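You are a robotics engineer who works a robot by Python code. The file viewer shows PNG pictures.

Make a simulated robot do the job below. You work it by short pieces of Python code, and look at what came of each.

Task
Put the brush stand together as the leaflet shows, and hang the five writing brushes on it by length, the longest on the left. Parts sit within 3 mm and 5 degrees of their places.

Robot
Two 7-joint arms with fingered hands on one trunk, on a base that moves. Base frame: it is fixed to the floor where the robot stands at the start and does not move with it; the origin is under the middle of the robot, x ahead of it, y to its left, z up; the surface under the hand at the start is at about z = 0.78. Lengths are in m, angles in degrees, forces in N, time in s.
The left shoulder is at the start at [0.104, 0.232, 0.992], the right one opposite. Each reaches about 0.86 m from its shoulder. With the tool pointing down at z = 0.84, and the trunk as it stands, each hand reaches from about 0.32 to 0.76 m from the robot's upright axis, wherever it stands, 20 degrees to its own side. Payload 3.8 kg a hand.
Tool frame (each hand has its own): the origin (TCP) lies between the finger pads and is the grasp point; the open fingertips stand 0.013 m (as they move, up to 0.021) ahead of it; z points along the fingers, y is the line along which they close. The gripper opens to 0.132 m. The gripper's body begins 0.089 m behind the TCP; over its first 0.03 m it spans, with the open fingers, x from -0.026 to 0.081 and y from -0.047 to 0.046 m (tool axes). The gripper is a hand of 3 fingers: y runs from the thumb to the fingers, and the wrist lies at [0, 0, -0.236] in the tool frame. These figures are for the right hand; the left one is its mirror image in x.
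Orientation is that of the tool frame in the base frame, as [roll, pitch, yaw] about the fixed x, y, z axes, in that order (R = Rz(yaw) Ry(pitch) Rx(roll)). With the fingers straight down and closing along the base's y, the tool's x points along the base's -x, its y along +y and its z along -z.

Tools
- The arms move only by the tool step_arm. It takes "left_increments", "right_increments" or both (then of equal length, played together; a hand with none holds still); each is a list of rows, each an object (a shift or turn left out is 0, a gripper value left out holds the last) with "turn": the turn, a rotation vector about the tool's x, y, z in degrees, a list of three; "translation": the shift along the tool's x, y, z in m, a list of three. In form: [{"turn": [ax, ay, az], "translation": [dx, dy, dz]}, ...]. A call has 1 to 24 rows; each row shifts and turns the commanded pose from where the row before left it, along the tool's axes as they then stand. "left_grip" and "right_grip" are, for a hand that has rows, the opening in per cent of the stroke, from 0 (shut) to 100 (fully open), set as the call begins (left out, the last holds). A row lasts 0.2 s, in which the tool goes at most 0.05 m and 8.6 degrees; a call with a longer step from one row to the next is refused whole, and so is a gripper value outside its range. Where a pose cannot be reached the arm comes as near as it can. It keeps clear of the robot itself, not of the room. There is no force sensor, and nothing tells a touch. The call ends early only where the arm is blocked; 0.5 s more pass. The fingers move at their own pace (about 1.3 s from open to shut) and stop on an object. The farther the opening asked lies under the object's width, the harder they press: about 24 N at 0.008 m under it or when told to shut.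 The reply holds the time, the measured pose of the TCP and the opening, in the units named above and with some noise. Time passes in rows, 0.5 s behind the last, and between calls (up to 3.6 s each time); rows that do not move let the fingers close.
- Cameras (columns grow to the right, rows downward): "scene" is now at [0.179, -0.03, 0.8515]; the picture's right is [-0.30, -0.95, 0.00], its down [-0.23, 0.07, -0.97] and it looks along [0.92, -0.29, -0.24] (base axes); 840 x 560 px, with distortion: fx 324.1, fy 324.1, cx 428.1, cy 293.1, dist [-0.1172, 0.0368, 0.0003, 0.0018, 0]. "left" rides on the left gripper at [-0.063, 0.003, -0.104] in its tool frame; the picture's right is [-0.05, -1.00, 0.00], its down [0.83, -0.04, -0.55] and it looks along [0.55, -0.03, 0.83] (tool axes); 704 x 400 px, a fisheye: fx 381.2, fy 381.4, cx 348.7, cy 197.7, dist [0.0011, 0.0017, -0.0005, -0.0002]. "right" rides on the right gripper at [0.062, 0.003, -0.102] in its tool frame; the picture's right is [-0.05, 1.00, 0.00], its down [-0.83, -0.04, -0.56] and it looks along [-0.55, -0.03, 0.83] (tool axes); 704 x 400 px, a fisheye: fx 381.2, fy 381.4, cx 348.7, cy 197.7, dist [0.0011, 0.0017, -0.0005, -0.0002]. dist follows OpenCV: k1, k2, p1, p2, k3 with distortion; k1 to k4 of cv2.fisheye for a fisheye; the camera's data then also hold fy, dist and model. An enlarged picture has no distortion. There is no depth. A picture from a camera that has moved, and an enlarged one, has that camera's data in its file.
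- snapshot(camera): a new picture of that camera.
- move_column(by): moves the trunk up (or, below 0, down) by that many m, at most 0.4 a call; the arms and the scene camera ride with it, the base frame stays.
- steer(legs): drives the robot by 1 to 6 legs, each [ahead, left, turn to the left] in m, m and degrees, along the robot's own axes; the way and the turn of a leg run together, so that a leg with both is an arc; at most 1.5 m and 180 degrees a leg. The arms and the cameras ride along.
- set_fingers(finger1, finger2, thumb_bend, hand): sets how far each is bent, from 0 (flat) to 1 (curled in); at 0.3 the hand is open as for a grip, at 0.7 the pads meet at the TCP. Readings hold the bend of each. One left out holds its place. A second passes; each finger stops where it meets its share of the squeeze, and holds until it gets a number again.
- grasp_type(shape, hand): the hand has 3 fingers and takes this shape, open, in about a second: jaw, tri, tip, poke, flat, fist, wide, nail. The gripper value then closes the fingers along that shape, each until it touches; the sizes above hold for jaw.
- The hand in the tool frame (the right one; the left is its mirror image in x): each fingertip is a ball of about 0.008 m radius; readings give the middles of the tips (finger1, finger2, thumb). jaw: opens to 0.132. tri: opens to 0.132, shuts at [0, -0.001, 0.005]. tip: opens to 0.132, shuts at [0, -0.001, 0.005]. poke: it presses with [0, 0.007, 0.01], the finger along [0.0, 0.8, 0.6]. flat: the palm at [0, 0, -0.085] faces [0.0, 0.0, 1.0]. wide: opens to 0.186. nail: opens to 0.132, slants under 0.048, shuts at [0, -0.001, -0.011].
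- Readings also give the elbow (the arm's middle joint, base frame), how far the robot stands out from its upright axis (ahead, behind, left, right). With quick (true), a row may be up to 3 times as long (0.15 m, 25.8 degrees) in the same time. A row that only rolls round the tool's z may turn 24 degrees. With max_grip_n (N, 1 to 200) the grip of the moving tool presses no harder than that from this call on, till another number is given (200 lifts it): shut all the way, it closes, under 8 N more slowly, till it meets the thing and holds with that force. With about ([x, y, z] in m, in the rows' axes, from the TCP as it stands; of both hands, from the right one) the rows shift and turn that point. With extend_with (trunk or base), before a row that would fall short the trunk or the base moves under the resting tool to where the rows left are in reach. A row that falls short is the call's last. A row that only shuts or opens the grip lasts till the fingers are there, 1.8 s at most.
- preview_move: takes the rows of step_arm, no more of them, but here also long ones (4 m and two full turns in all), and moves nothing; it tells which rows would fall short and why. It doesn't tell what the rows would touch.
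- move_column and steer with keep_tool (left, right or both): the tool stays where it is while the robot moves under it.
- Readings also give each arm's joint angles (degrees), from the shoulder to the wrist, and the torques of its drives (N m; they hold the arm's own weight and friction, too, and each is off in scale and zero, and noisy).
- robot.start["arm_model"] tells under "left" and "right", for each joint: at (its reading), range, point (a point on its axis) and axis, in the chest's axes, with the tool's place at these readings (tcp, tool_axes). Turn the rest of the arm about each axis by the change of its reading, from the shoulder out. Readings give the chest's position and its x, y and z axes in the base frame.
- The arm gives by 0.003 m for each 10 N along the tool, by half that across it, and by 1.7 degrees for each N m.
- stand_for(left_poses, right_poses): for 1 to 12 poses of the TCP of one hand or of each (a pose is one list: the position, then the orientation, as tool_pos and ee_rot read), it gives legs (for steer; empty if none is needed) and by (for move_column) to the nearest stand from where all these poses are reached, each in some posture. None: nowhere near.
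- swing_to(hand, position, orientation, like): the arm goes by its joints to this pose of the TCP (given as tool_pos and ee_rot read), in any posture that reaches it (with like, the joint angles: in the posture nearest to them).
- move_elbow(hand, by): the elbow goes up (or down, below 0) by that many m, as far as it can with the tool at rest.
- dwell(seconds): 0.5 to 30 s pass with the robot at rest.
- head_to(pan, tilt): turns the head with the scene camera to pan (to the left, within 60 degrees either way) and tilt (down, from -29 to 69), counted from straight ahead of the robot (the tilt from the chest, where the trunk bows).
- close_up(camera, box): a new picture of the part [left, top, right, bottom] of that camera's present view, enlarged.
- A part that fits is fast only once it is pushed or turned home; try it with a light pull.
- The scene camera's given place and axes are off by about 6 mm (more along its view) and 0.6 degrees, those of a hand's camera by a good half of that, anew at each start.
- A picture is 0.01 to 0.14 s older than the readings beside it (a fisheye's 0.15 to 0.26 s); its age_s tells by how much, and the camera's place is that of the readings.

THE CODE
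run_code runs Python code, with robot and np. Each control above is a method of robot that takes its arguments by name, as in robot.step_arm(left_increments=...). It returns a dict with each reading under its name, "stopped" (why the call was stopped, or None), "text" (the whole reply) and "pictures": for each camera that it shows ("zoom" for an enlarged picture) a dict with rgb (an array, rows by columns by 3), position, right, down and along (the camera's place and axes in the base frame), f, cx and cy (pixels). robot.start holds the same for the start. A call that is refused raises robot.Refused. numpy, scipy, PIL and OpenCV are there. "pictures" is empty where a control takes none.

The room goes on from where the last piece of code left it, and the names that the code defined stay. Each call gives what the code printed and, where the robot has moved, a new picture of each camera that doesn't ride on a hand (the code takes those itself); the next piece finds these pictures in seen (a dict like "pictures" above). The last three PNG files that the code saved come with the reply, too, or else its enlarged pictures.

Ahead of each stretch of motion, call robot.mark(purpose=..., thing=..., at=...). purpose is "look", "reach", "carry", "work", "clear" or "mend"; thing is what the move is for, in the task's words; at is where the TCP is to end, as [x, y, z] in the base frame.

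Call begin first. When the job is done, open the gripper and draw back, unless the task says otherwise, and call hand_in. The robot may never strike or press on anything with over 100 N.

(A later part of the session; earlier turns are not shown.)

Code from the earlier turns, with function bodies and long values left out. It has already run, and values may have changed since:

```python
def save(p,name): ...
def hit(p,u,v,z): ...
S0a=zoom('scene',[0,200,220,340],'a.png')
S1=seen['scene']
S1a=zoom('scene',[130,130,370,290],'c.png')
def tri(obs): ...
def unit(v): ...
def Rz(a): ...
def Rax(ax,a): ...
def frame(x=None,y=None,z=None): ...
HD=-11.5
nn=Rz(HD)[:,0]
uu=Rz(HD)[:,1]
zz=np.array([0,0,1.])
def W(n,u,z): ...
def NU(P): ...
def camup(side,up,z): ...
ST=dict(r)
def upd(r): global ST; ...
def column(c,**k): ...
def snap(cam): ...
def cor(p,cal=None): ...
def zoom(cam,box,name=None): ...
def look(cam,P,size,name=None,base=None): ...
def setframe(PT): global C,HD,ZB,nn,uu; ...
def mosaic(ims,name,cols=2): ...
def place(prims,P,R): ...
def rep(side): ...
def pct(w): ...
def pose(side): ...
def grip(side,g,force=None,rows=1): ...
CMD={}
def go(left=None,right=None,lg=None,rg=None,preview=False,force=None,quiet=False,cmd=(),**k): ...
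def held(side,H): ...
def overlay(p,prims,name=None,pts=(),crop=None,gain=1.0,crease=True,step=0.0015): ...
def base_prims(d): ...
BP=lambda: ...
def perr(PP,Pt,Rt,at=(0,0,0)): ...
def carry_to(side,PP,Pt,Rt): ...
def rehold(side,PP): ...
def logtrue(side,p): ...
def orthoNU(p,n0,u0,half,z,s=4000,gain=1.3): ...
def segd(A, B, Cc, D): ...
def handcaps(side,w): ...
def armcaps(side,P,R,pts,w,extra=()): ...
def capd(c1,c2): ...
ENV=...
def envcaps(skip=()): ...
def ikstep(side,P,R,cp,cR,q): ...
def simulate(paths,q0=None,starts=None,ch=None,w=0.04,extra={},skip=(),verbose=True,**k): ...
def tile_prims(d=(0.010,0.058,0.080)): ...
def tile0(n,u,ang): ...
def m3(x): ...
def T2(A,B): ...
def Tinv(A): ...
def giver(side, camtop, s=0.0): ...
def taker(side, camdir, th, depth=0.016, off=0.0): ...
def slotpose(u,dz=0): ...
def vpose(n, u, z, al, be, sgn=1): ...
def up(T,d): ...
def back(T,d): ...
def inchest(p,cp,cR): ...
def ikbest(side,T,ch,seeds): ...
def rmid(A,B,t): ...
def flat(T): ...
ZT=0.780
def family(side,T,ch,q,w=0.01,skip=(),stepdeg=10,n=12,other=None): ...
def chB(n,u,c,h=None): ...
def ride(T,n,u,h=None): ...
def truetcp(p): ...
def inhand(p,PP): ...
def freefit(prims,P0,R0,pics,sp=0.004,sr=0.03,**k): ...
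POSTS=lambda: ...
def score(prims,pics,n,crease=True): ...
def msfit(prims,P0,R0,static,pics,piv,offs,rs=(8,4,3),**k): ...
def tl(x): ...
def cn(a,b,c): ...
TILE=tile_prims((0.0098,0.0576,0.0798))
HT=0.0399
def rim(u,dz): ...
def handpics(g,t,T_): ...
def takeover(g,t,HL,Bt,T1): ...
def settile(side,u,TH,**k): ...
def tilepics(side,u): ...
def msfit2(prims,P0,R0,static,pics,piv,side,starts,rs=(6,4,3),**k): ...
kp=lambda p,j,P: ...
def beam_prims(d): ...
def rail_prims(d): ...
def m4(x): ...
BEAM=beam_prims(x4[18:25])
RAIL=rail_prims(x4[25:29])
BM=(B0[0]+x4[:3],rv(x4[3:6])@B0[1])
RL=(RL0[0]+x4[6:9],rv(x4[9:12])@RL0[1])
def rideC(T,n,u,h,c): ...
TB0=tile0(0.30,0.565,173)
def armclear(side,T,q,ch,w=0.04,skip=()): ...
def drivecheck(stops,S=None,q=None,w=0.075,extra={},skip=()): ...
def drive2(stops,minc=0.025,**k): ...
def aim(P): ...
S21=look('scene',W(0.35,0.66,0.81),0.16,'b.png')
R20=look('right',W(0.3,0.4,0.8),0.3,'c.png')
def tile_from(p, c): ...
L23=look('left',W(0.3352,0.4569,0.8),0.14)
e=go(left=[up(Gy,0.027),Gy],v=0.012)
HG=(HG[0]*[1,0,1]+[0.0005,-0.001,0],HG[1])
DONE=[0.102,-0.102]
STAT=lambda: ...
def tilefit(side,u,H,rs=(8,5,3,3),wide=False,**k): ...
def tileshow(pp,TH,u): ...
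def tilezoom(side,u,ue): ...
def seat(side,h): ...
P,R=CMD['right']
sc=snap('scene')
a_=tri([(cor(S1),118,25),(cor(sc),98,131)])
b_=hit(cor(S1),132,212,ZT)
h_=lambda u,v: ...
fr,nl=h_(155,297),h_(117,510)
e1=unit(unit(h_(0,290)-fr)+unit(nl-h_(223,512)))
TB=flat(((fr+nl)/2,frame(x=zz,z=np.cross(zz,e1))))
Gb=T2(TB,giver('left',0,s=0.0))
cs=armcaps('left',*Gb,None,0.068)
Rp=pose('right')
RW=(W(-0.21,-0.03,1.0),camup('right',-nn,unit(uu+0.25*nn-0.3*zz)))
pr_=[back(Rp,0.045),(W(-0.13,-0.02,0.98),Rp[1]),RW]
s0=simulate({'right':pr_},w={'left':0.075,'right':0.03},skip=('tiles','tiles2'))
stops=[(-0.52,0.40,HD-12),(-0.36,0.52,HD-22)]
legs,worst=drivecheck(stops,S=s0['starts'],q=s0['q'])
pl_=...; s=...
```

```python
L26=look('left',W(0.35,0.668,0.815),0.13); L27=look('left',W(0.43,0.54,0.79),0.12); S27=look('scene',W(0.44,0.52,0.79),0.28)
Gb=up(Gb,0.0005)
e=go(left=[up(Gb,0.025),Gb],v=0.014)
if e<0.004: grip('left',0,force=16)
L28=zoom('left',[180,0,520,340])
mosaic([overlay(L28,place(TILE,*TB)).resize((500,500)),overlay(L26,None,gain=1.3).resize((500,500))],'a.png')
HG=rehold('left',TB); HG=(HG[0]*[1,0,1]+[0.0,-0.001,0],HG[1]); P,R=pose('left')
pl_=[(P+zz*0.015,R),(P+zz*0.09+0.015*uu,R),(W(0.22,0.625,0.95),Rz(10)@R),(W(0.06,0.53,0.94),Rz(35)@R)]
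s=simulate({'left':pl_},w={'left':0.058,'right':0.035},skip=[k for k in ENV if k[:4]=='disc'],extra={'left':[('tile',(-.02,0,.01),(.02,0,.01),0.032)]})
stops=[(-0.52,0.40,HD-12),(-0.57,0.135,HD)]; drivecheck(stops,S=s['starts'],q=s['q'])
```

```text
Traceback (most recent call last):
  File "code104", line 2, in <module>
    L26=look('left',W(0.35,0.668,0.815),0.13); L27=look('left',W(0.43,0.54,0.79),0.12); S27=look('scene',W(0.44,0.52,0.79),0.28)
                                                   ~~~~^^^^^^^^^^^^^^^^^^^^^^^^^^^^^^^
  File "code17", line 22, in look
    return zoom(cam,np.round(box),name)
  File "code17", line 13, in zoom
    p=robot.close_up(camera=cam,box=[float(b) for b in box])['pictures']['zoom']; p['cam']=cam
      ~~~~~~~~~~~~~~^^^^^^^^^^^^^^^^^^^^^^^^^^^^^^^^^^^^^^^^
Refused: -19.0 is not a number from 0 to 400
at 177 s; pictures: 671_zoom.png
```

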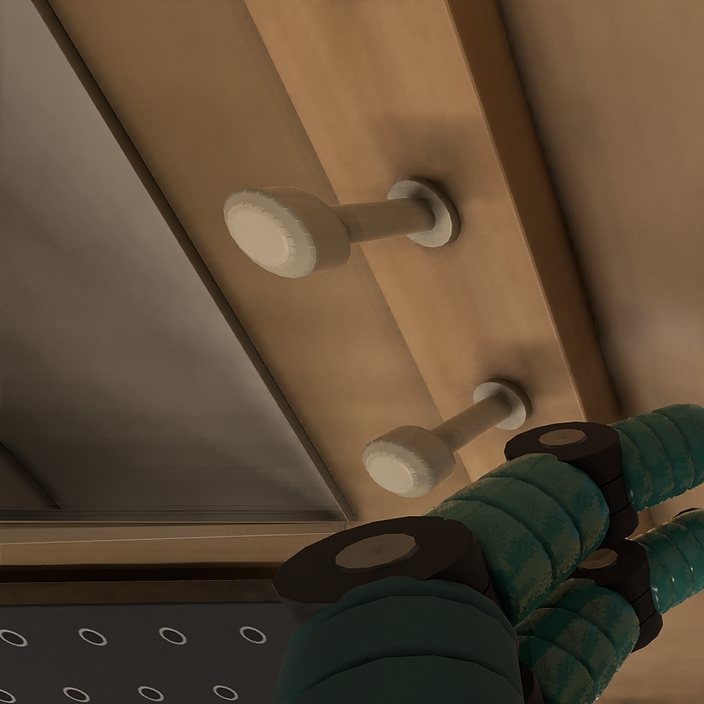

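```python
S27=look('scene',W(0.44,0.52,0.79),0.28)
Gb=up(Gb,0.0005)
e=go(left=[up(Gb,0.025),Gb],v=0.014)
if e<0.004: grip('left',0,force=16)
L28=zoom('left',[180,0,520,340])
overlay(L28,place(TILE,*TB)).resize((450,450)).save('a.png')
HG=rehold('left',TB); HG=(HG[0]*[1,0,1]+[0.0,-0.001,0],HG[1]); P,R=pose('left')
pl_=[(P+zz*0.015,R),(P+zz*0.09+0.015*uu,R),(W(0.22,0.625,0.95),Rz(10)@R),(W(0.06,0.53,0.94),Rz(35)@R)]
s=simulate({'left':pl_},w={'left':0.058,'right':0.035},skip=[k for k in ENV if k[:4]=='disc'],extra={'left':[('tile',(-.02,0,.01),(.02,0,.01),0.032)]})
stops=[(-0.52,0.40,HD-12),(-0.57,0.135,HD)]; drivecheck(stops,S=s['starts'],q=s['q'])
```

```text
left tcp nuz [0.3224 0.5677 0.7954] z [ 0.007  0.004 -1.   ] x [-0.994  0.111 -0.006] w 0.0674 q [83.7, 52.6, -62.6, 62.1, -99.4, 83.3, -47.9] elb [0.104 0.768 1.07 ]
   err mm [2.4 1.3 1.9] deg [ 0.23 -0.38  0.16] tq [15.83, 6.39, 4.54, 0.38, -0.09, -0.17, -0.04] t 177.8
left width 0.056 [[-0.0121, 0.0356, 0.005], [0.0123, 0.036, 0.0043], [0.0, -0.0378, 0.0041]] [0.53, 0.53, 0.53]
n 12 ikerr 0.0 env (np.float64(0.012), 'left', 'thb', 'roll', 7) self (np.float64(0.264), 'tile', 'f1tip', 11) margin {'left': (17, 4)} {'left': ([93.0, 68.0, -59.0, 127.0, -84.0, 96.0, 41.0], [0.1, 0.82, 1.15])}
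drive [[-0.12, -0.159, 9.77], [-0.022, -0.269, 12.0]] (np.float64(0.06), 'left:thb', 'roll', 1, 0)
at 179 s; pictures: scene, a.png
```

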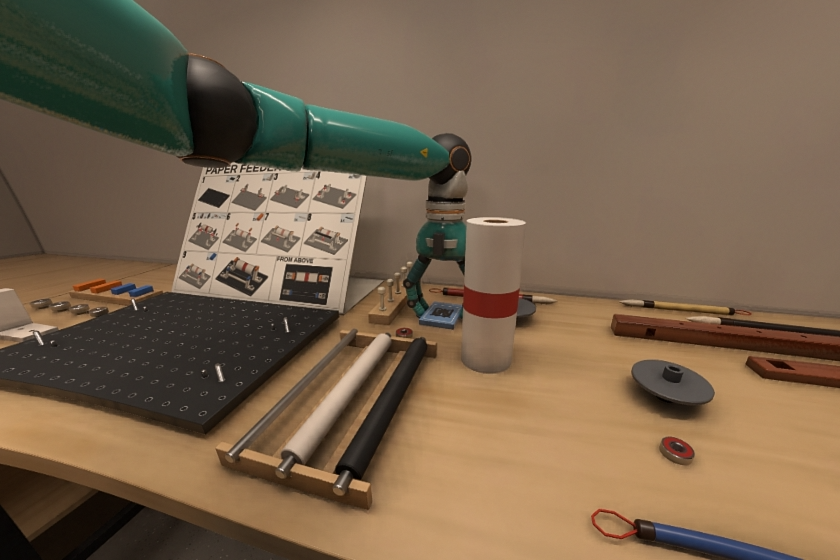

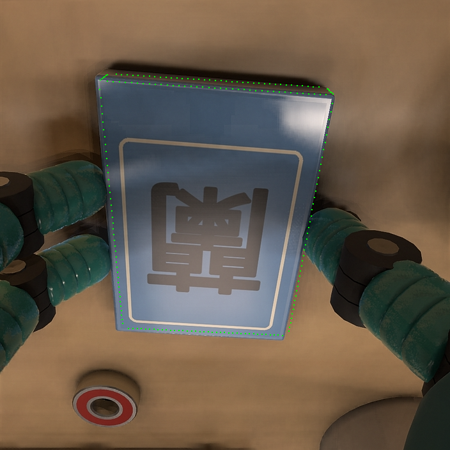

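```python
pl_=[(P+zz*0.015,R),(P+zz*0.1+0.02*uu,R),(W(0.21,0.645,0.98),Rz(10)@R),(W(0.05,0.56,0.96),Rz(35)@R)]
s=simulate({'left':pl_},w={'left':0.058,'right':0.035},skip=[k for k in ENV if k[:4]=='disc'],extra={'left':[('tile',(-.02,0,.01),(.02,0,.01),0.032)]})
H=vpose(-0.15,0.14,0.89,15,-27,sgn=-1); Bt=taker('right',1,8,depth=0.016); Gh=T2(H,Tinv(HG)); Bh=T2(H,Bt)
if s['env'][0]>0.014:
    robot.mark(purpose='carry',thing='blue tile',at=list(Gh[0]))
    go(left=pl_,v=0.035,force=16)
    if ST['left_gripper_width']>0.048:
        column(0.2); drive2(stops); upd(robot.head_to(pan=-8,tilt=30))
        s1=simulate({'left':[Gh],'right':[back(Bh,0.12),back(Bh,0.05)]},w={'left':0.058,'right':0.032})
        if s1['err']<0.002 and s1['self'][0]>0.02:
            go(left=[Gh],right=[back(Bh,0.12),back(Bh,0.05)])
            T_=held('left',HG); ph=handpics('left','right',T_)
            T1=msfit(TILE,*T_,None,ph,None,[T_[1]@np.array(o) for o in((0,0,0),(.002,0,0),(-.002,0,0),(0,0,.002),(0,0,-.002))],rs=(14,7,4,3))
            HL=inhand(ph[2],T1); print(HL)
            mosaic([overlay(p,place(TILE,*T1),gain=1.3).resize((p['rgb'].shape[1]*2//3,p['rgb'].shape[0]*2//3)) for p in ph[::2]],'a.png')
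```

```text
n 12 ikerr 0.0 env (np.float64(0.029), 'left', 'f2b', 'pegs', 0) self (np.float64(0.284), 'tile', 'f1tip', 11) margin {'left': (12, 4)} {'left': ([93.0, 74.0, -57.0, 132.0, -80.0, 95.0, 41.0], [0.08, 0.85, 1.17])}
left tcp nuz [0.0505 0.5617 0.9575] z [-0.002  0.005 -1.   ] x [-0.88  -0.475 -0.001] w 0.0527 q [93.4, 74.4, -55.8, 131.6, -79.4, 95.4, 40.0] elb [0.084 0.857 1.165]
   err mm [ 0.5  1.7 -2.5] deg [-0.18  0.15 -0.24] tq [10.83, 5.14, 5.92, -1.19, 0.11, -0.07, -0.05] t 182.2
drive [[-0.12, -0.159, 9.77], [-0.022, -0.269, 12.0]] (np.float64(0.091), 'right:f2c', 'postL', 1, 0)
base [-0.5711  0.14  ] -0.3696974175224046
n 7 ikerr 0.0002 env (np.float64(0.076), 'left', 'thc', 'postL', 6) self (np.float64(0.059), 'f2tip', 'f1tip', 6) margin {'left': (16, 6), 'right': (20, 4)} {'left': ([74.0, 38.0, -60.0, 103.0, -101.0, 83.0, 49.0], [-0.25, 0.48, 1.1]), 'right': ([10.0, 31.0, -11.0, 118.0, 88.0, -54.0, -59.0], [-0.52, -0.26, 0.9])}
left tcp nuz [-0.1496  0.145   0.9015] z [-0.01  -0.254 -0.967] x [-0.455 -0.86   0.23 ] w 0.0528 q [72.7, 36.9, -58.3, 102.1, -101.9, 84.8, 47.9] elb [-0.252  0.48   1.092]
   err mm [0.3 0.  1.1] deg [-0.1   0.28 -0.3 ] tq [15.15, 4.39, 6.49, 1.89, 0.06, -0.36, 0.04] t 191.7
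right tcp nuz [-0.1789  0.0698  0.9098] z [ 0.326  0.913 -0.247] x [-0.945  0.315 -0.085] w 0.0313 q [10.0, 31.4, -11.3, 117.6, 87.8, -53.8, -58.6] elb [-0.521 -0.264  0.897]
   err mm [-0.1  0.7  0.8] deg [-0.13 -0.   -0.03] tq [6.22, 4.5, 3.39, 4.66, 0.51, 0.45, -0.08] t 191.7
321 320 210 322 315 
(array([-0.0029,  0.0027,  0.0796]), array([[ 0.0033,  0.9879,  0.1553],
       [ 1.    , -0.0041,  0.0047],
       [ 0.0053,  0.1553, -0.9879]]))
at 192 s; pictures: scene, a.png
```

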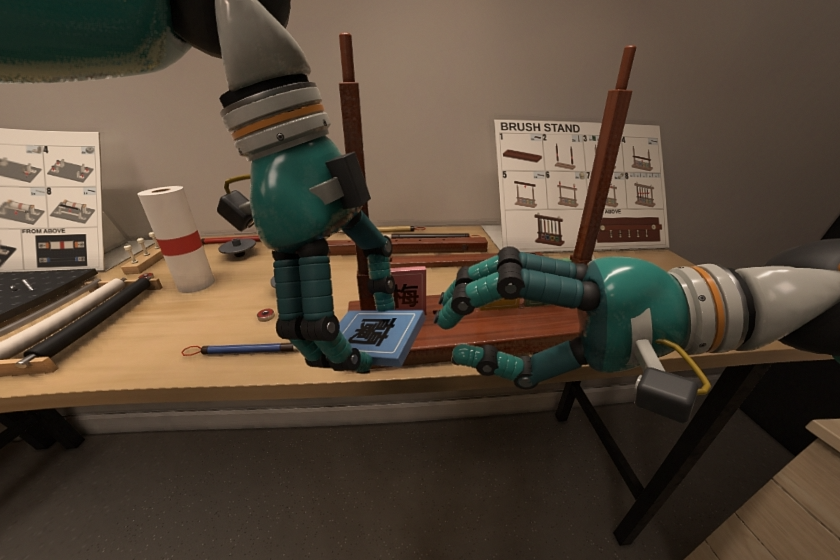

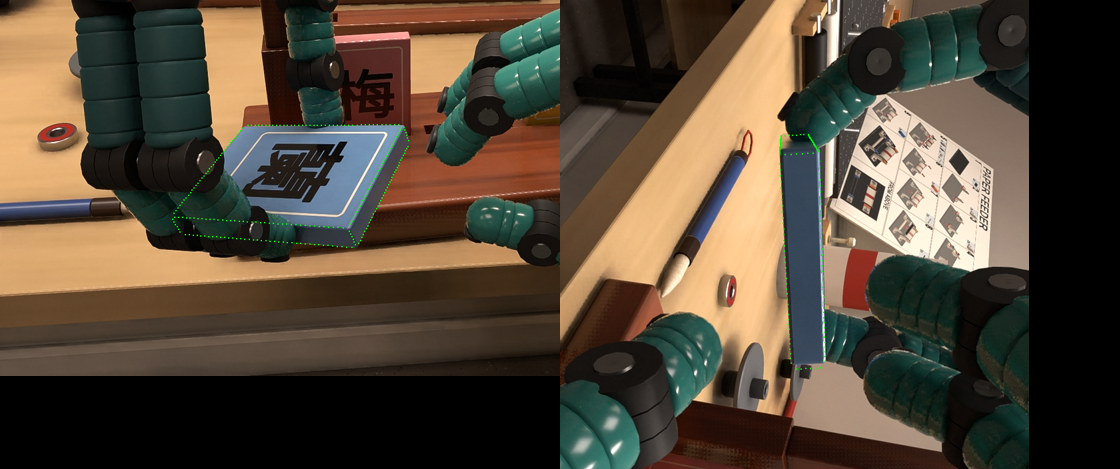

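```python
robot.mark(purpose='reach',thing='blue tile',at=list(T2(T1,Bt)[0]))
H_=takeover('left','right',HL,Bt,T1)
if H_ is not None:
    HL=Tinv(Bt); HL=(HL[0]+[0.0,-0.0005,0.0],HL[1]); Bs=T2(rim(0.034,0.009),Tinv(HL)); Lp=pose('left'); Rp=pose('right')
    pr2=[back(Rp,0.055),(W(-0.13,0.04,0.97),Bs[1]),up(Bs,0.085),up(Bs,0.04),Bs]
    Ltr=(W(-0.19,0.32,1.05),camup('left',unit(uu-0.6*nn),-zz))
    pl2=[(back(Lp,0.045)[0]+0.02*uu,Lp[1]),Ltr]
    s2=simulate({'left':pl2,'right':pr2},w={'left':0.075,'right':0.01},skip=('tiles','tiles2'))
    if s2['env'][0]>0.02 and s2['err']<0.002:
        robot.mark(purpose='carry',thing='blue tile',at=list(Bs[0]-0.019*zz))
        go(left=pl2,right=pr2)
        pp,TH,d,a=tilefit('right',0.034,HL,rs=(16,8,4,3),wide=True,keep=lambda p,j,P:P[2]>ZB-0.0005)
        za,zb=tilezoom('right',0.034,0.004)
        overlay(pp[0],place(TILE,*TH)+STAT(),'b.png',gain=1.3,step=0.003)
```

```text
right tcp nuz [-0.1642  0.1168  0.9003] z [ 0.34   0.908 -0.244] x [-0.941  0.327 -0.092] w 0.0313 q [14.1, 26.4, -17.3, 114.8, 79.6, -50.4, -55.3] elb [-0.499 -0.235  0.884]
   err mm [-1.  -0.7 -0.2] deg [ 0.37 -0.11  0.15] tq [6.88, 3.23, 3.41, 5.36, 0.35, 0.53, -0.01] t 193.0
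right width 0.0059 [[0.0124, 0.0112, 0.0046], [-0.0121, 0.0107, 0.0049], [0.0, -0.0113, 0.0046]] [0.69, 0.69, 0.68]
left width 0.0752 [[-0.0117, 0.0452, 0.005], [0.0118, 0.0462, 0.0051], [-0.0005, -0.0466, 0.0048]] [0.47, 0.47, 0.48]
fit n [115, 114, 96] rms 0.52 {'left0': [-1.6, 1.8, -1.5], 'right1': [1.8, -0.2, 0.8], 'scene2': [-0.2, -1.6, 0.8]}
(array([-0.0024, -0.0018,  0.0287]), array([[ 0.0092,  0.9894,  0.145 ],
       [ 0.9985, -0.0171,  0.0529],
       [ 0.0548,  0.1442, -0.988 ]]))
n 24 ikerr 0.0002 env (np.float64(0.021), 'right', 'fore1', 'postL', 23) self (np.float64(0.041), 'f2tip', 'f1tip', 0) margin {'left': (15, 6), 'right': (7, 6)} {'left': ([88.0, 66.0, -56.0, 119.0, -78.0, 100.0, 104.0], [-0.3, 0.59, 1.23]), 'right': ([86.0, 27.0, -67.0, 58.0, 74.0, -93.0, -133.0], [-0.22, -0.13, 1.14])}
left tcp nuz [-0.1915  0.3203  1.0488] z [-0.004  0.004 -1.   ] x [ 0.52  -0.854 -0.006] w 0.0756 q [86.2, 65.3, -53.6, 118.7, -78.8, 101.7, 105.1] elb [-0.299  0.589  1.22 ]
   err mm [-1.5  0.3 -1.2] deg [0.25 0.2  0.36] tq [12.97, 4.95, 5.92, -0.67, -0.01, -0.07, 0.03] t 201.6
right tcp nuz [0.0007 0.0346 0.8868] z [-0.004 -0.148 -0.989] x [-0.003 -0.989  0.148] w 0.0059 q [87.6, 27.0, -70.7, 56.6, 77.3, -92.0, -133.2] elb [-0.223 -0.125  1.145]
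   err mm [ 1.2 -0.   1. ] deg [-0.49  0.22 -0.2 ] tq [18.15, 4.76, 5.65, 0.79, -0.18, -0.06, -0.12] t 201.6
563 594 607 622 547 594 569 546 534 
part off (n,u,z) mm [ 4.45 -0.22  7.19] deg [-0.15 -1.64  1.42]
at 202 s; pictures: scene, a.png, b.png
```

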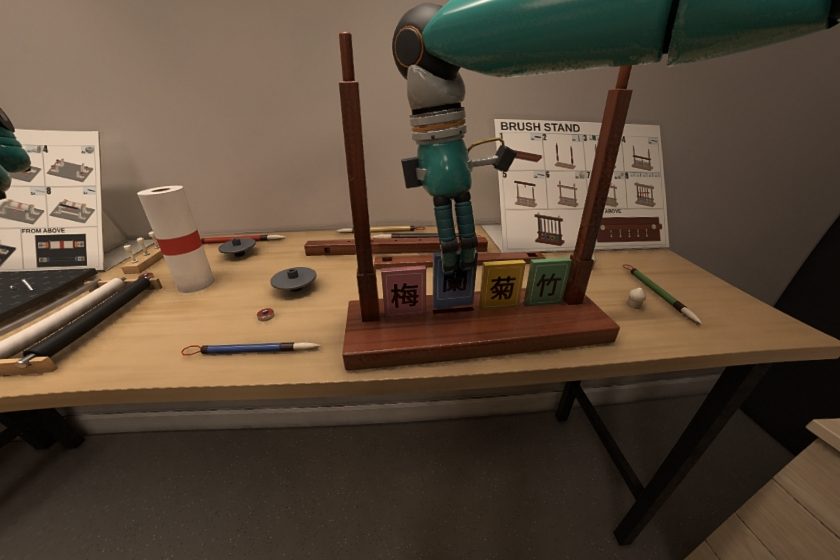

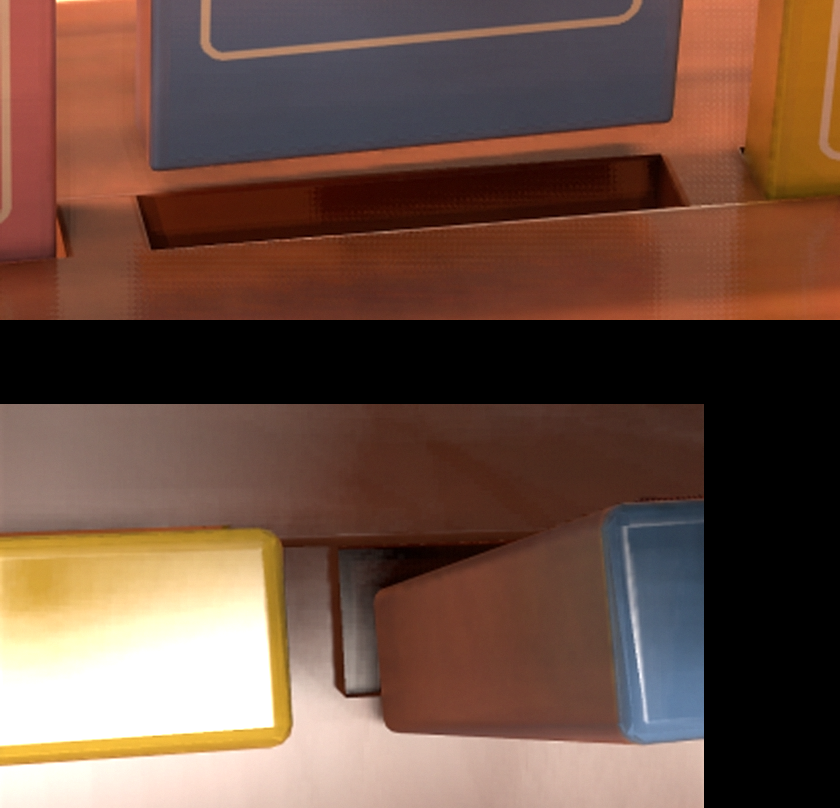

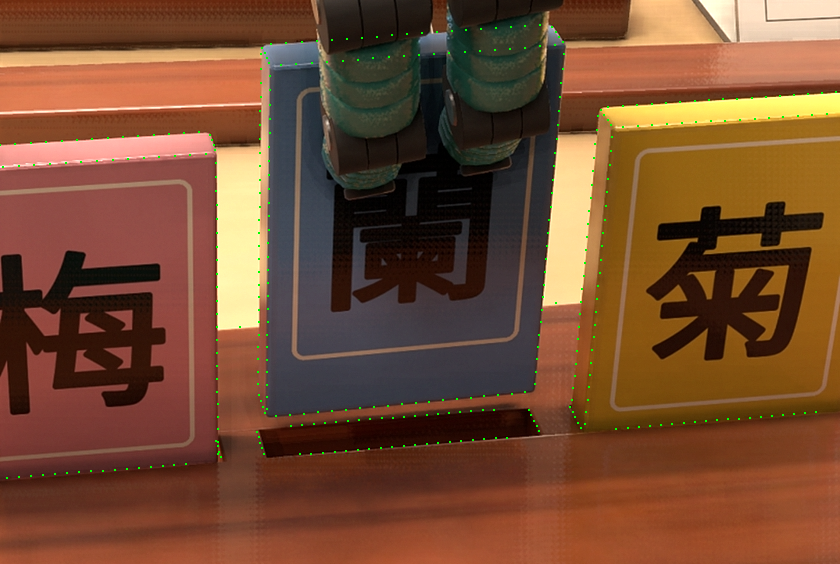

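```python
TH=(W(0.00145,0.0345,ZB+HT+0.0082),Rax(uu,-1.8)@rim(0,0)[1]); perr(TH,*rim(0.034,0),(0,0,-HT))
A=carry_to('right',TH,*rim(0.034,0.003))
go(right=[up(A,0.003),A],v=0.003,w=1.5)
za,zb=tilezoom('right',0.034,0.004)
```

```text
part off (n,u,z) mm [2.7  0.5  8.22] deg [ 0.  -1.8  0. ]
right tcp nuz [0.0002 0.0344 0.8812] z [-0.033 -0.142 -0.989] x [ 0.002 -0.99   0.142] w 0.0059 q [87.5, 25.8, -70.5, 53.5, 78.2, -92.5, -135.3] elb [-0.221 -0.119  1.14 ]
   err mm [-0.   0.3 -0.4] deg [ 0.34 -0.12  0.03] tq [17.88, 5.96, 5.31, 1.07, -0.18, -0.11, -0.09] t 202.6
at 203 s; pictures: scene, a.png
```

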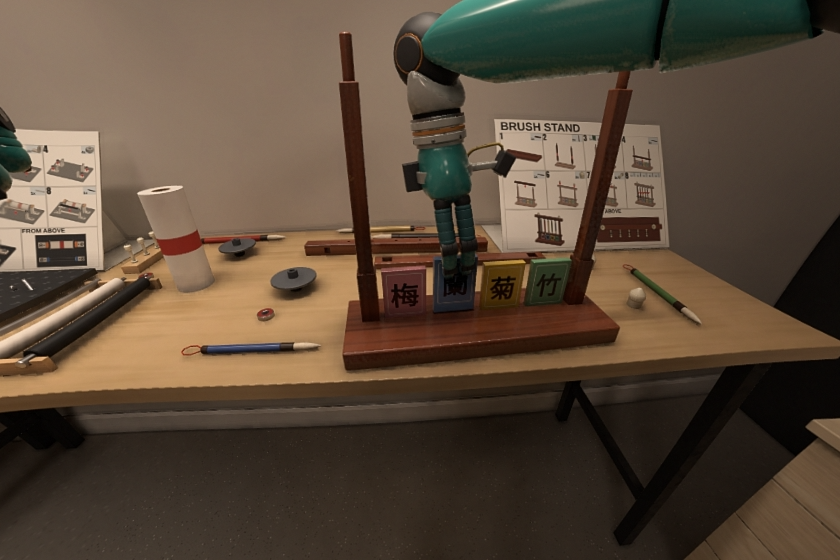

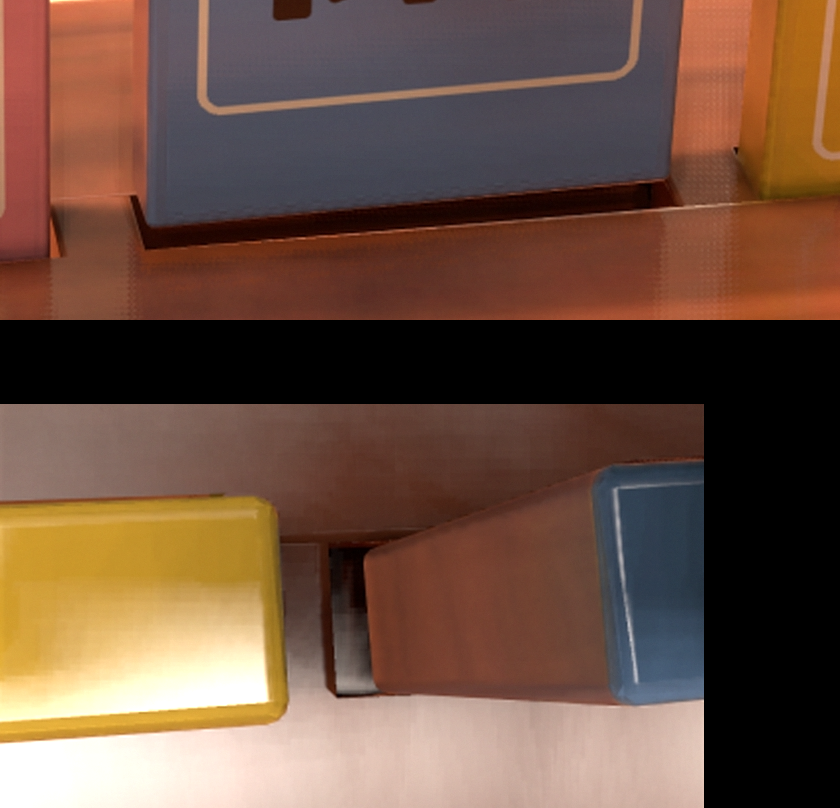

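```python
P,R=CMD['right']; z0=pose('right')[0][2]
go(right=[(P-0.0008*uu-0.001*zz,R),(P-0.0008*uu-0.006*zz,R)],v=0.002,cmd=True); print(z0-pose('right')[0][2])
za,zb=tilezoom('right',0.034,0.004)
```

```text
right tcp nuz [-0.0003  0.0325  0.8751] z [-0.034 -0.143 -0.989] x [ 0.001 -0.99   0.143] w 0.0059 q [87.0, 25.7, -70.6, 53.6, 77.8, -92.0, -135.2] elb [-0.224 -0.121  1.139]
   err mm [-0.6 -0.8 -0.5] deg [ 0.26 -0.07 -0.03] tq [17.73, 4.86, 5.19, 0.76, -0.15, -0.13, -0.15] t 204.0
0.006160503278606733
at 204 s; pictures: scene, a.png
```

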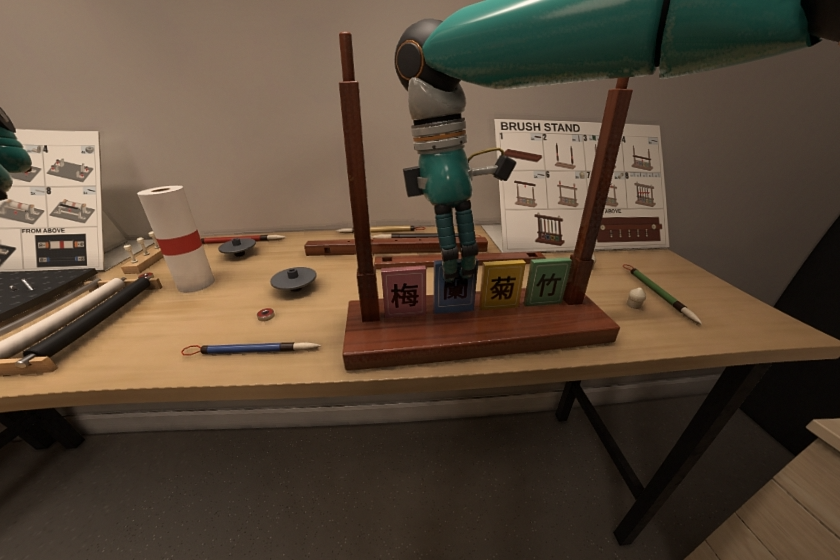

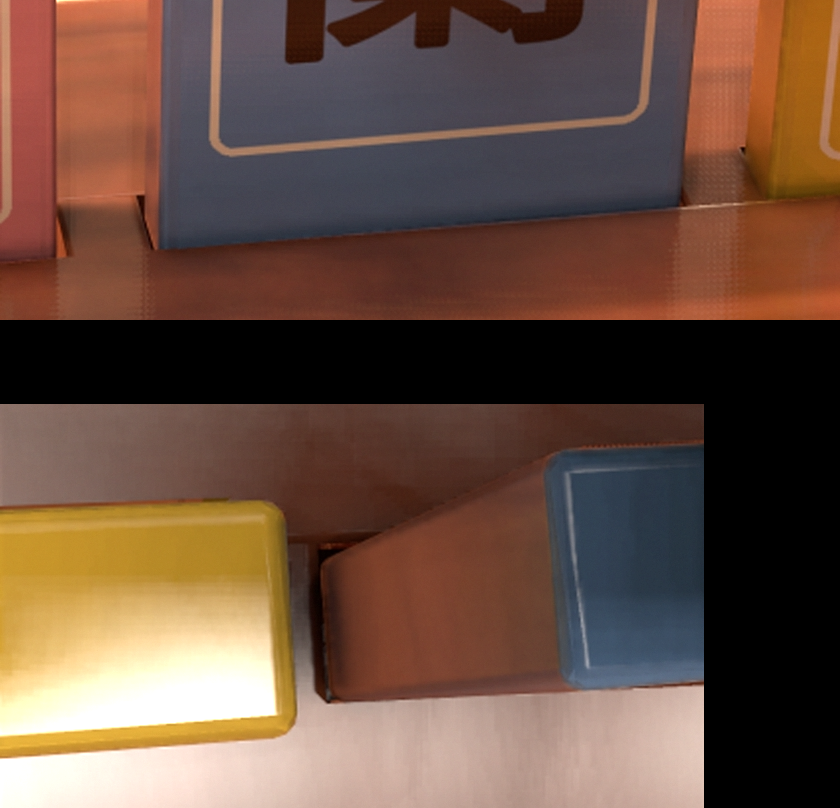

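```python
P,R=CMD['right']; go(right=[(P-0.0078*zz+0.0003*uu,R)],v=0.004,cmd=True)
robot.mark(purpose='clear',thing='blue tile',at=list(back(pose('right'),0.05)[0]))
grip('right',pct(0.031)); DONE.append(0.034)
RL=(RL[0]*[1,1,0]+zz*(ZT+0.0068),frame(z=zz,y=RL[1][:,1]*[1,1,0]))
Gr=(RL[0]*[1,1,0]+zz*(ZT+0.0138),camup('right',-RL[1][:,1],-zz)); Rp=pose('right')
pr_=[back(Rp,0.04),(W(-0.01,-0.03,0.95),Gr[1])]
s0=simulate({'right':pr_},w={'left':0.075,'right':0.045},skip=('tiles','tiles2'))
RAILX={'right':[('rail',(-.17,0,.007),(.17,0,.007),0.017)]}
for n_,u_,c in((-0.39,0.15,0.2),(-0.39,0.19,0.2),(-0.37,0.17,0.2)):
    drivecheck([(n_,u_,HD)],S=s0['starts'],q=s0['q'],w=0.045)
    ch=chB(n_,u_,c); st={s:rideC(s0['starts'][s],n_,u_,HD,c) for s in('left','right')}
    s=simulate({'right':[up(Gr,0.08),Gr]},q0=s0['q'],starts=st,ch=ch,w={'left':0.075,'right':0.045})
    s2=simulate({'right':[up(Gr,0.05),(W(0.17,0.0,1.165),camup('right',-uu,-zz))]},q0=s['q'],starts=s['starts'],ch=ch,w={'left':0.075,'right':0.032},extra=RAILX,skip=[k for k in ENV if k[:4]=='beam'])
```

```text
right tcp nuz [0.0008 0.0332 0.8674] z [-0.032 -0.142 -0.989] x [ 0.002 -0.99   0.142] w 0.006 q [86.5, 25.1, -70.8, 52.6, 77.4, -91.3, -135.6] elb [-0.22  -0.118  1.137]
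   err mm [ 0.5 -0.4 -0.4] deg [ 0.32 -0.16  0.04] tq [16.8, 3.91, 4.78, 0.76, 0.08, -0.04, -0.15] t 205.2
right width 0.0313 [[0.0128, 0.0231, 0.0051], [-0.0116, 0.0231, 0.0047], [0.0002, -0.0254, 0.004]] [0.61, 0.61, 0.61]
n 5 ikerr 0.0 env (np.float64(0.019), 'right', 'fore1', 'postL', 0) self (np.float64(0.231), 'plate', 'fore1', 0) margin {'right': (20, 6)} {'right': ([86.0, 44.0, -64.0, 72.0, 85.0, -94.0, -132.0], [-0.24, -0.22, 1.17])}
drive [[0.181, 0.011, 0.37]] (np.float64(-0.022), 'right:fore2', 'postR', 1, 27)
n 6 ikerr 0.0 env (np.float64(-0.066), 'right', 'fore2', 'postR', 2) self (np.float64(0.31), 'plate', 'fore1', 0) margin {'right': (24, 6)} {'right': ([78.0, 30.0, -69.0, 46.0, 79.0, -78.0, -146.0], [-0.05, -0.15, 1.1])}
n 11 ikerr 0.0 env (np.float64(-0.065), 'right', 'fore2', 'postR', 1) self (np.float64(0.184), 'plate', 'rail', 10) margin {'right': (4, 6)} {'right': ([110.0, 43.0, -64.0, 57.0, 96.0, -111.0, -139.0], [-0.06, -0.16, 1.29])}
drive [[0.181, 0.051, 0.37]] (np.float64(-0.018), 'right:fore2', 'postR', 1, 29)
n 6 ikerr 0.0 env (np.float64(-0.052), 'right', 'fore2', 'postR', 2) self (np.float64(0.318), 'plate', 'fore1', 0) margin {'right': (23, 7)} {'right': ([76.0, 35.0, -68.0, 48.0, 80.0, -78.0, -149.0], [-0.06, -0.14, 1.1])}
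n 11 ikerr 0.0 env (np.float64(-0.051), 'right', 'fore2', 'postR', 1) self (np.float64(0.211), 'plate', 'rail', 10) margin {'right': (4, 6)} {'right': ([108.0, 47.0, -64.0, 59.0, 96.0, -111.0, -142.0], [-0.07, -0.15, 1.29])}
drive [[0.201, 0.031, 0.37]] (np.float64(-0.023), 'right:fore2', 'postR', 1, 29)
n 6 ikerr 0.0 env (np.float64(-0.07), 'right', 'fore2', 'postR', 4) self (np.float64(0.313), 'plate', 'fore1', 0) margin {'right': (24, 6)} {'right': ([75.0, 37.0, -69.0, 57.0, 79.0, -78.0, -142.0], [-0.04, -0.17, 1.1])}
n 11 ikerr 0.0 env (np.float64(-0.072), 'right', 'fore2', 'postR', 0) self (np.float64(0.183), 'plate', 'rail', 10) margin {'right': (4, 6)} {'right': ([108.0, 48.0, -63.0, 66.0, 99.0, -111.0, -135.0], [-0.05, -0.17, 1.29])}
at 206 s; pictures: scene
```

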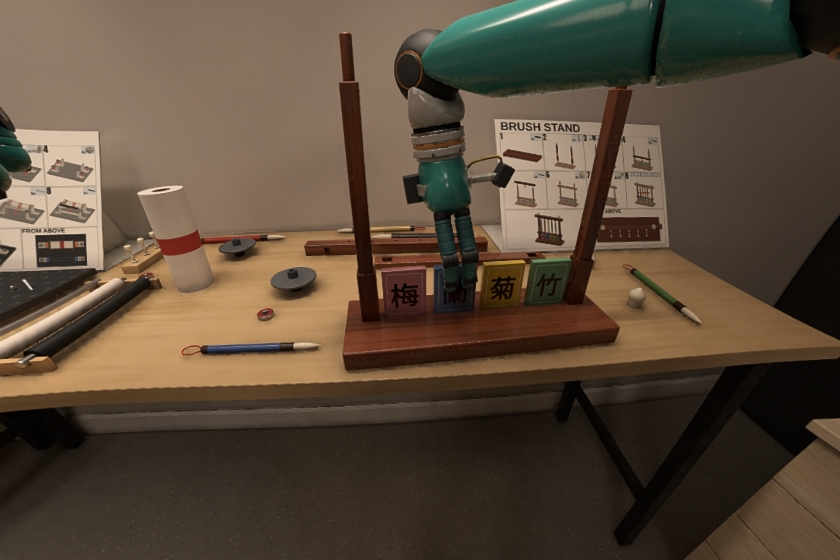

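```python
def simkeep(side,T,q,a,b,w=0.045,extra=(),skip=(),c=0.2):
    worst=(9,); q=np.array(q,float); err=0
    for t in np.linspace(0,1,16):
        v=np.array(a)*(1-t)+np.array(b)*t; ch=chB(v[0],v[1],c,v[2]); q,e,pts=ikstep(side,*T,*ch,q); err=max(err,e)
        d=capd(armcaps(side,*T,pts,w,extra),envcaps(skip))
        if d[0]<worst[0]: worst=(round(d[0],3),d[1],d[2],round(t,2))
    print('keep',round(err,4),worst,q.round(),NU(pts[3]).round(2)); return q
def here(): x,y,h=ST['robot x, y, heading']; p=NU([x,y,0]); return (p[0],p[1],h)
pr_=[back(Rp,0.04),(W(0.0,0.0,0.95),Gr[1])]
s0=simulate({'right':pr_},w={'left':0.075,'right':0.045},skip=('tiles','tiles2'))
BEAMK=[k for k in ENV if k[:4]=='beam']
for n_,u_,dh in((-0.37,0.34,0),(-0.37,0.40,0),(-0.40,0.36,10),(-0.38,0.44,0)):
    print('==',n_,u_,dh); h=HD+dh; ch=chB(n_,u_,0.2,h)
    q=simkeep('right',s0['starts']['right'],s0['q']['right'],here(),(n_,u_,h))
    st={'left':rideC(s0['starts']['left'],n_,u_,h,0.2),'right':s0['starts']['right']}
    s=simulate({'right':[up(Gr,0.12),Gr]},q0={'left':s0['q']['left'],'right':q},starts=st,ch=ch,w={'left':0.075,'right':0.045})
    s2=simulate({'right':[up(Gr,0.05),(W(0.17,0.0,1.165),camup('right',-uu,-zz))]},q0=s['q'],starts=s['starts'],ch=ch,w={'left':0.075,'right':0.032},extra=RAILX,skip=BEAMK)
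```

```text
n 4 ikerr 0.0 env (np.float64(0.019), 'right', 'fore1', 'postL', 0) self (np.float64(0.23), 'plate', 'fore1', 0) margin {'right': (20, 6)} {'right': ([88.0, 39.0, -64.0, 67.0, 84.0, -94.0, -131.0], [-0.23, -0.19, 1.17])}
== -0.37 0.34 0
keep 0.0 (np.float64(0.046), 'fore2', 'postR', np.float64(0.53)) [  66.   91.  -58.  122.   94.  -82. -129.] [-0.22 -0.2   1.22]
n 10 ikerr 0.0 env (np.float64(0.0), 'right', 'fore2', 'postR', 4) self (np.float64(0.352), 'upper', 'upper', 7) margin {'right': (10, 7)} {'right': ([70.0, 50.0, -66.0, 50.0, 83.0, -76.0, -162.0], [-0.08, -0.07, 1.1])}
n 11 ikerr 0.0 env (np.float64(0.005), 'right', 'fore2', 'postR', 2) self (np.float64(0.327), 'plate', 'rail', 10) margin {'right': (3, 6)} {'right': ([103.0, 65.0, -63.0, 64.0, 96.0, -112.0, -156.0], [-0.09, -0.09, 1.29])}
== -0.37 0.4 0
keep 0.0 (np.float64(0.05), 'fore2', 'postR', np.float64(0.27)) [  62.   98.  -58.  116.   97.  -79. -141.] [-0.26 -0.15  1.24]
n 10 ikerr 0.0041 env (np.float64(0.001), 'right', 'thb', 'beam1-1', 9) self (np.float64(0.352), 'upper', 'upper', 6) margin {'right': (1, 7)} {'right': ([71.0, 53.0, -71.0, 44.0, 90.0, -73.0, -171.0], [-0.08, -0.02, 1.11])}
n 11 ikerr 0.0001 env (np.float64(0.03), 'right', 'rail', 'leaf0', 0) self (np.float64(0.349), 'upper', 'upper', 10) margin {'right': (0, 7)} {'right': ([105.0, 68.0, -69.0, 58.0, 97.0, -111.0, -166.0], [-0.11, -0.04, 1.29])}
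== -0.4 0.36 10
keep 0.0 (np.float64(0.048), 'fore2', 'postR', np.float64(0.4)) [  58.  107.  -59.  122.  100.  -73. -135.] [-0.23 -0.17  1.27]
n 10 ikerr 0.0 env (np.float64(0.001), 'right', 'thb', 'beam1-1', 9) self (np.float64(0.352), 'upper', 'upper', 5) margin {'right': (8, 7)} {'right': ([63.0, 62.0, -63.0, 52.0, 88.0, -74.0, -164.0], [-0.08, -0.06, 1.11])}
n 11 ikerr 0.0 env (np.float64(0.015), 'right', 'fore2', 'postR', 1) self (np.float64(0.349), 'upper', 'upper', 10) margin {'right': (1, 6)} {'right': ([98.0, 77.0, -60.0, 65.0, 95.0, -114.0, -158.0], [-0.09, -0.07, 1.28])}
== -0.38 0.44 0
keep 0.0 (np.float64(0.051), 'cam', 'postR', np.float64(0.0)) [  61.   99.  -58.  110.   98.  -78. -149.] [-0.27 -0.11  1.24]
n 10 ikerr 0.0289 env (np.float64(0.001), 'right', 'thb', 'beam1-1', 9) self (np.float64(0.351), 'upper', 'upper', 5) margin {'right': (0, 7)} {'right': ([67.0, 54.0, -61.0, 43.0, 82.0, -75.0, -172.0], [-0.1, 0.01, 1.11])}
n 11 ikerr 0.026 env (np.float64(0.03), 'right', 'rail', 'leaf0', 0) self (np.float64(0.349), 'upper', 'upper', 10) margin {'right': (0, 7)} {'right': ([102.0, 68.0, -63.0, 51.0, 90.0, -112.0, -172.0], [-0.11, -0.0, 1.28])}
at 206 s; pictures: none, as the robot has not moved
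```

```python
Gr=(RL[0]*[1,1,0]+zz*(ZT+0.0138)-0.001*nn,camup('right',RL[1][:,1],-zz)); RD=camup('right',uu,-zz)
pr_=[back(Rp,0.04),(W(0.0,0.0,0.94),Rz(-80)@frame(x=-uu,z=-zz)),(W(0.02,0.0,0.95),Gr[1])]
s0=simulate({'right':pr_},w={'left':0.075,'right':0.042},skip=('tiles','tiles2'))
for n_,u_,dh in((-0.355,0.40,8),(-0.355,0.44,8),(-0.36,0.42,14)):
    print('==',n_,u_,dh); h=HD+dh; ch=chB(n_,u_,0.2,h)
    q=simkeep('right',s0['starts']['right'],s0['q']['right'],here(),(n_,u_,h))
    st={'left':rideC(s0['starts']['left'],n_,u_,h,0.2),'right':s0['starts']['right']}
    s=simulate({'right':[up(Gr,0.12),Gr]},q0={'left':s0['q']['left'],'right':q},starts=st,ch=ch,w={'left':0.075,'right':0.042},skip=BEAMK)
    s2=simulate({'right':[up(Gr,0.05),(W(0.14,0.0,1.165),RD),(W(0.0,0.0,1.165),RD)],'left':[(W(-0.06,0.27,1.22),st['left'][1])]},q0=s['q'],starts=s['starts'],ch=ch,w={'left':0.075,'right':0.032},extra=RAILX,skip=BEAMK)
    s3=simulate({'right':[(W(0,0,0.894),RD)]},q0=s2['q'],starts=s2['starts'],ch=ch,w={'left':0.075,'right':0.032},skip=('tiles','tiles2'))
    Gm=(BM[0]*[1,1,0]+zz*(ZT+0.018),camup('right',-BM[1][:,1],-zz))
    s4=simulate({'right':[(W(0.02,0,0.95),RD),up(Gm,0.1),Gm]},q0=s3['q'],starts=s3['starts'],ch=ch,w={'left':0.075,'right':0.042},skip=['tiles','tiles2']+BEAMK)
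```

```text
n 27 ikerr 0.0002 env (np.float64(0.018), 'right', 'fore1', 'postL', 0) self (np.float64(0.23), 'plate', 'fore1', 0) margin {'right': (20, 6)} {'right': ([89.0, 35.0, -64.0, 59.0, 83.0, -94.0, 44.0], [-0.23, -0.17, 1.17])}
== -0.355 0.4 8
keep 0.0 (np.float64(0.039), 'fore2', 'postR', np.float64(0.33)) [ 55. 112. -59. 121. 102. -69.  38.] [-0.23 -0.13  1.29]
n 9 ikerr 0.0 env (np.float64(0.017), 'right', 'fore2', 'postR', 5) self (np.float64(0.353), 'upper', 'upper', 5) margin {'right': (28, 4)} {'right': ([58.0, 69.0, -62.0, 63.0, 88.0, -72.0, 17.0], [-0.07, -0.06, 1.12])}
n 14 ikerr 0.0 env (np.float64(0.002), 'right', 'rail', 'postL', 13) self (np.float64(0.096), 'f2tip', 'rail', 13) margin {'right': (3, 6), 'left': (13, 6)} {'right': ([84.0, 116.0, -51.0, 112.0, 119.0, -106.0, 33.0], [-0.25, -0.13, 1.31]), 'left': ([135.0, 14.0, -64.0, 73.0, -59.0, 102.0, 127.0], [-0.1, 0.56, 1.38])}
n 9 ikerr 0.0 env (np.float64(0.051), 'right', 'cam', 'postL', 8) self (np.float64(0.126), 'f1b', 'upper', 0) margin {'right': (14, 6)} {'right': ([62.0, 111.0, -76.0, 125.0, 94.0, -60.0, 38.0], [-0.22, -0.14, 1.28])}
n 12 ikerr 0.0001 env (np.float64(0.006), 'right', 'upper', 'postL', 11) self (np.float64(0.072), 'f2b', 'upper', 9) margin {'right': (20, 4)} {'right': ([75.0, 47.0, -73.0, 38.0, 91.0, -74.0, 19.0], [0.01, 0.06, 1.11])}
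== -0.355 0.44 8
keep 0.0 (np.float64(0.042), 'fore2', 'postR', np.float64(0.27)) [ 52. 115. -61. 117. 105. -67.  29.] [-0.24 -0.09  1.3 ]
n 9 ikerr 0.0 env (np.float64(0.042), 'right', 'fore2', 'postR', 4) self (np.float64(0.353), 'upper', 'upper', 3) margin {'right': (33, 6)} {'right': ([57.0, 69.0, -61.0, 56.0, 91.0, -72.0, 9.0], [-0.08, -0.02, 1.12])}
n 14 ikerr 0.0 env (np.float64(0.002), 'right', 'rail', 'postL', 13) self (np.float64(0.096), 'f2tip', 'rail', 13) margin {'right': (3, 6), 'left': (12, 6)} {'right': ([81.0, 119.0, -52.0, 107.0, 117.0, -105.0, 24.0], [-0.27, -0.09, 1.31]), 'left': ([138.0, 6.0, -64.0, 62.0, -60.0, 103.0, 124.0], [-0.11, 0.55, 1.38])}
n 9 ikerr 0.0 env (np.float64(0.051), 'right', 'cam', 'postL', 8) self (np.float64(0.115), 'f1b', 'upper', 0) margin {'right': (15, 6)} {'right': ([62.0, 114.0, -79.0, 120.0, 97.0, -58.0, 28.0], [-0.24, -0.1, 1.28])}
n 12 ikerr 0.0002 env (np.float64(-0.025), 'right', 'upper', 'postL', 11) self (np.float64(0.047), 'f2b', 'upper', 9) margin {'right': (25, 4)} {'right': ([74.0, 48.0, -74.0, 33.0, 93.0, -74.0, 12.0], [0.0, 0.09, 1.11])}
== -0.36 0.42 14
keep 0.0 (np.float64(0.04), 'fore2', 'postR', np.float64(0.33)) [ 50. 124. -65. 122. 108. -60.  30.] [-0.23 -0.09  1.33]
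n 9 ikerr 0.0 env (np.float64(0.028), 'right', 'fore2', 'postR', 6) self (np.float64(0.354), 'upper', 'upper', 7) margin {'right': (27, 4)} {'right': ([52.0, 78.0, -62.0, 65.0, 95.0, -68.0, 14.0], [-0.07, -0.05, 1.14])}
n 14 ikerr 0.0 env (np.float64(0.002), 'right', 'rail', 'postL', 13) self (np.float64(0.092), 'f2tip', 'rail', 13) margin {'right': (6, 6), 'left': (12, 6)} {'right': ([76.0, 130.0, -51.0, 111.0, 122.0, -101.0, 24.0], [-0.28, -0.09, 1.33]), 'left': ([139.0, 5.0, -64.0, 61.0, -60.0, 103.0, 125.0], [-0.14, 0.55, 1.38])}
n 9 ikerr 0.0 env (np.float64(0.051), 'right', 'cam', 'postL', 8) self (np.float64(0.103), 'f1b', 'upper', 0) margin {'right': (15, 2)} {'right': ([62.0, 121.0, -85.0, 125.0, 97.0, -54.0, 31.0], [-0.22, -0.1, 1.3])}
n 12 ikerr 0.0001 env (np.float64(0.008), 'right', 'upper', 'postL', 11) self (np.float64(0.054), 'f2b', 'upper', 9) margin {'right': (20, 4)} {'right': ([71.0, 59.0, -75.0, 47.0, 96.0, -71.0, 21.0], [0.01, 0.05, 1.13])}
at 206 s; pictures: none, as the robot has not moved
```

```python
import inspect
print(rep.__doc__)
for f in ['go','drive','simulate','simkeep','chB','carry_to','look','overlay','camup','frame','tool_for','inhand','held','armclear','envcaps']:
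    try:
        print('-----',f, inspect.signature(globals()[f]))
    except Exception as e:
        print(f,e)
print(ENV.keys())
print(RL, BM)
print(RAIL); print(BEAM)
p=snap('scene'); save(p,'s.png') if True else None
```

```text
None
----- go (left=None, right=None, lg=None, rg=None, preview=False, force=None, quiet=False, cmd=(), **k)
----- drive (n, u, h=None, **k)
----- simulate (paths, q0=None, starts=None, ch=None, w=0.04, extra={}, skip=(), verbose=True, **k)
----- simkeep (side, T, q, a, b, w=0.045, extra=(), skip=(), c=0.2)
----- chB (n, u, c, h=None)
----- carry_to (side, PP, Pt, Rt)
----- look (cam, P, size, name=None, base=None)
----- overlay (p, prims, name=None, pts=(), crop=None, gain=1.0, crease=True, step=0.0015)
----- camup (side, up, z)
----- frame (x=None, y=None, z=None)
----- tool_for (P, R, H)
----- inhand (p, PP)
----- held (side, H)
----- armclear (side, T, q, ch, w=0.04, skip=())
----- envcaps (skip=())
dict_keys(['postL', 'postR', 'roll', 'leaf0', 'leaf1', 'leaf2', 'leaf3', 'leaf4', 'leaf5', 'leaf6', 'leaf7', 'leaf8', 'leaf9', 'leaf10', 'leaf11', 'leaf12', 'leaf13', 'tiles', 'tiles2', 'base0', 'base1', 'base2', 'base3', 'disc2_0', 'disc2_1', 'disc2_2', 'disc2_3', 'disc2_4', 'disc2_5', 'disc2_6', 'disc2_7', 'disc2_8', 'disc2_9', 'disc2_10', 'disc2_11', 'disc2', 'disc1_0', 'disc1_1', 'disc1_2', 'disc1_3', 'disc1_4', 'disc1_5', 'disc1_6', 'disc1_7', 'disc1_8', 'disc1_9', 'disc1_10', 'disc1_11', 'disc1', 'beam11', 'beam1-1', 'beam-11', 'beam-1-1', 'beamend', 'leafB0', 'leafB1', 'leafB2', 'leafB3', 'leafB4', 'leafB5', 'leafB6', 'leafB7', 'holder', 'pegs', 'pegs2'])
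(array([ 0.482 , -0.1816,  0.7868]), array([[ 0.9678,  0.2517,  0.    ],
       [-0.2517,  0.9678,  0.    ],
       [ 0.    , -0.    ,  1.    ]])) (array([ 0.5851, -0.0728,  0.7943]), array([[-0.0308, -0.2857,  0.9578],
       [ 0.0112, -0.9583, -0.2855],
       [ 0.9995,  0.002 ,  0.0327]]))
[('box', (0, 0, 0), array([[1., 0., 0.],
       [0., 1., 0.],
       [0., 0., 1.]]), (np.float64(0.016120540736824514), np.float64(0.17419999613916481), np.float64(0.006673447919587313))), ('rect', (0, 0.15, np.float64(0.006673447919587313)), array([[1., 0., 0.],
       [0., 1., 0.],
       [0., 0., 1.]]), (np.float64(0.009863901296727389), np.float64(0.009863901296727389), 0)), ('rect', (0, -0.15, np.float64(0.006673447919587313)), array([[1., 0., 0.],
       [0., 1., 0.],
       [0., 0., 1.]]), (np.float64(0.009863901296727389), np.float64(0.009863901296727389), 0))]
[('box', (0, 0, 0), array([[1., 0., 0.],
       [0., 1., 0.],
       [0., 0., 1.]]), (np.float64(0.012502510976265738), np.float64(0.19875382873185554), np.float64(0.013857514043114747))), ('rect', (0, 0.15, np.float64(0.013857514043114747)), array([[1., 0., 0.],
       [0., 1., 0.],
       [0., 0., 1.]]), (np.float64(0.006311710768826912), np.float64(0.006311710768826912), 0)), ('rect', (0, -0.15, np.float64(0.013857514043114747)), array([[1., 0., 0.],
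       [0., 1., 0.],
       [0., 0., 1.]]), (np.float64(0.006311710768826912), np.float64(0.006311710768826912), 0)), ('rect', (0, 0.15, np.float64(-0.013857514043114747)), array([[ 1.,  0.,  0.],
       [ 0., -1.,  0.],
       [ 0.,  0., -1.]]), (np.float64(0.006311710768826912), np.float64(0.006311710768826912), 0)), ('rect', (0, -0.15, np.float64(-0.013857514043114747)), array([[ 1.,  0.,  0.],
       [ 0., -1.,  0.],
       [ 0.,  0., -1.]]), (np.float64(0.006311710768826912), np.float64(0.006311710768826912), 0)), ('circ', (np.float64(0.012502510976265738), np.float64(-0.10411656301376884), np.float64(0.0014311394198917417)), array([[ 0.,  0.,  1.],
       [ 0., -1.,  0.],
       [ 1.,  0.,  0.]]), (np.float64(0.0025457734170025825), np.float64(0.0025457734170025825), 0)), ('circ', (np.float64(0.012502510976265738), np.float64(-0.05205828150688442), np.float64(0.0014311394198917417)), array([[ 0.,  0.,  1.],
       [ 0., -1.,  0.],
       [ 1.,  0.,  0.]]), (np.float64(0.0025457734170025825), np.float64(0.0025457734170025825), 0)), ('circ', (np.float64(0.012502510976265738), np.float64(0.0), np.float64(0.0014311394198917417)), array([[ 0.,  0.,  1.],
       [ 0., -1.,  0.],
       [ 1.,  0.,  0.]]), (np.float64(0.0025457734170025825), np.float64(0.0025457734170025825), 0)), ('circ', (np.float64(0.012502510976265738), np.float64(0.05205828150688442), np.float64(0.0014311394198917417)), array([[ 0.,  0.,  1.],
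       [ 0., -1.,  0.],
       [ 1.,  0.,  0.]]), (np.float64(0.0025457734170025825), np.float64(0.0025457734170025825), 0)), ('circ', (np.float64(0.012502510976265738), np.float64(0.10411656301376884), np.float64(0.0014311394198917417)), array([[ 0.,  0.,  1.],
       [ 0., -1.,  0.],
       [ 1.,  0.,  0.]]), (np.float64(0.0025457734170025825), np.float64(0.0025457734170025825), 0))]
at 206 s; pictures: s.png
```

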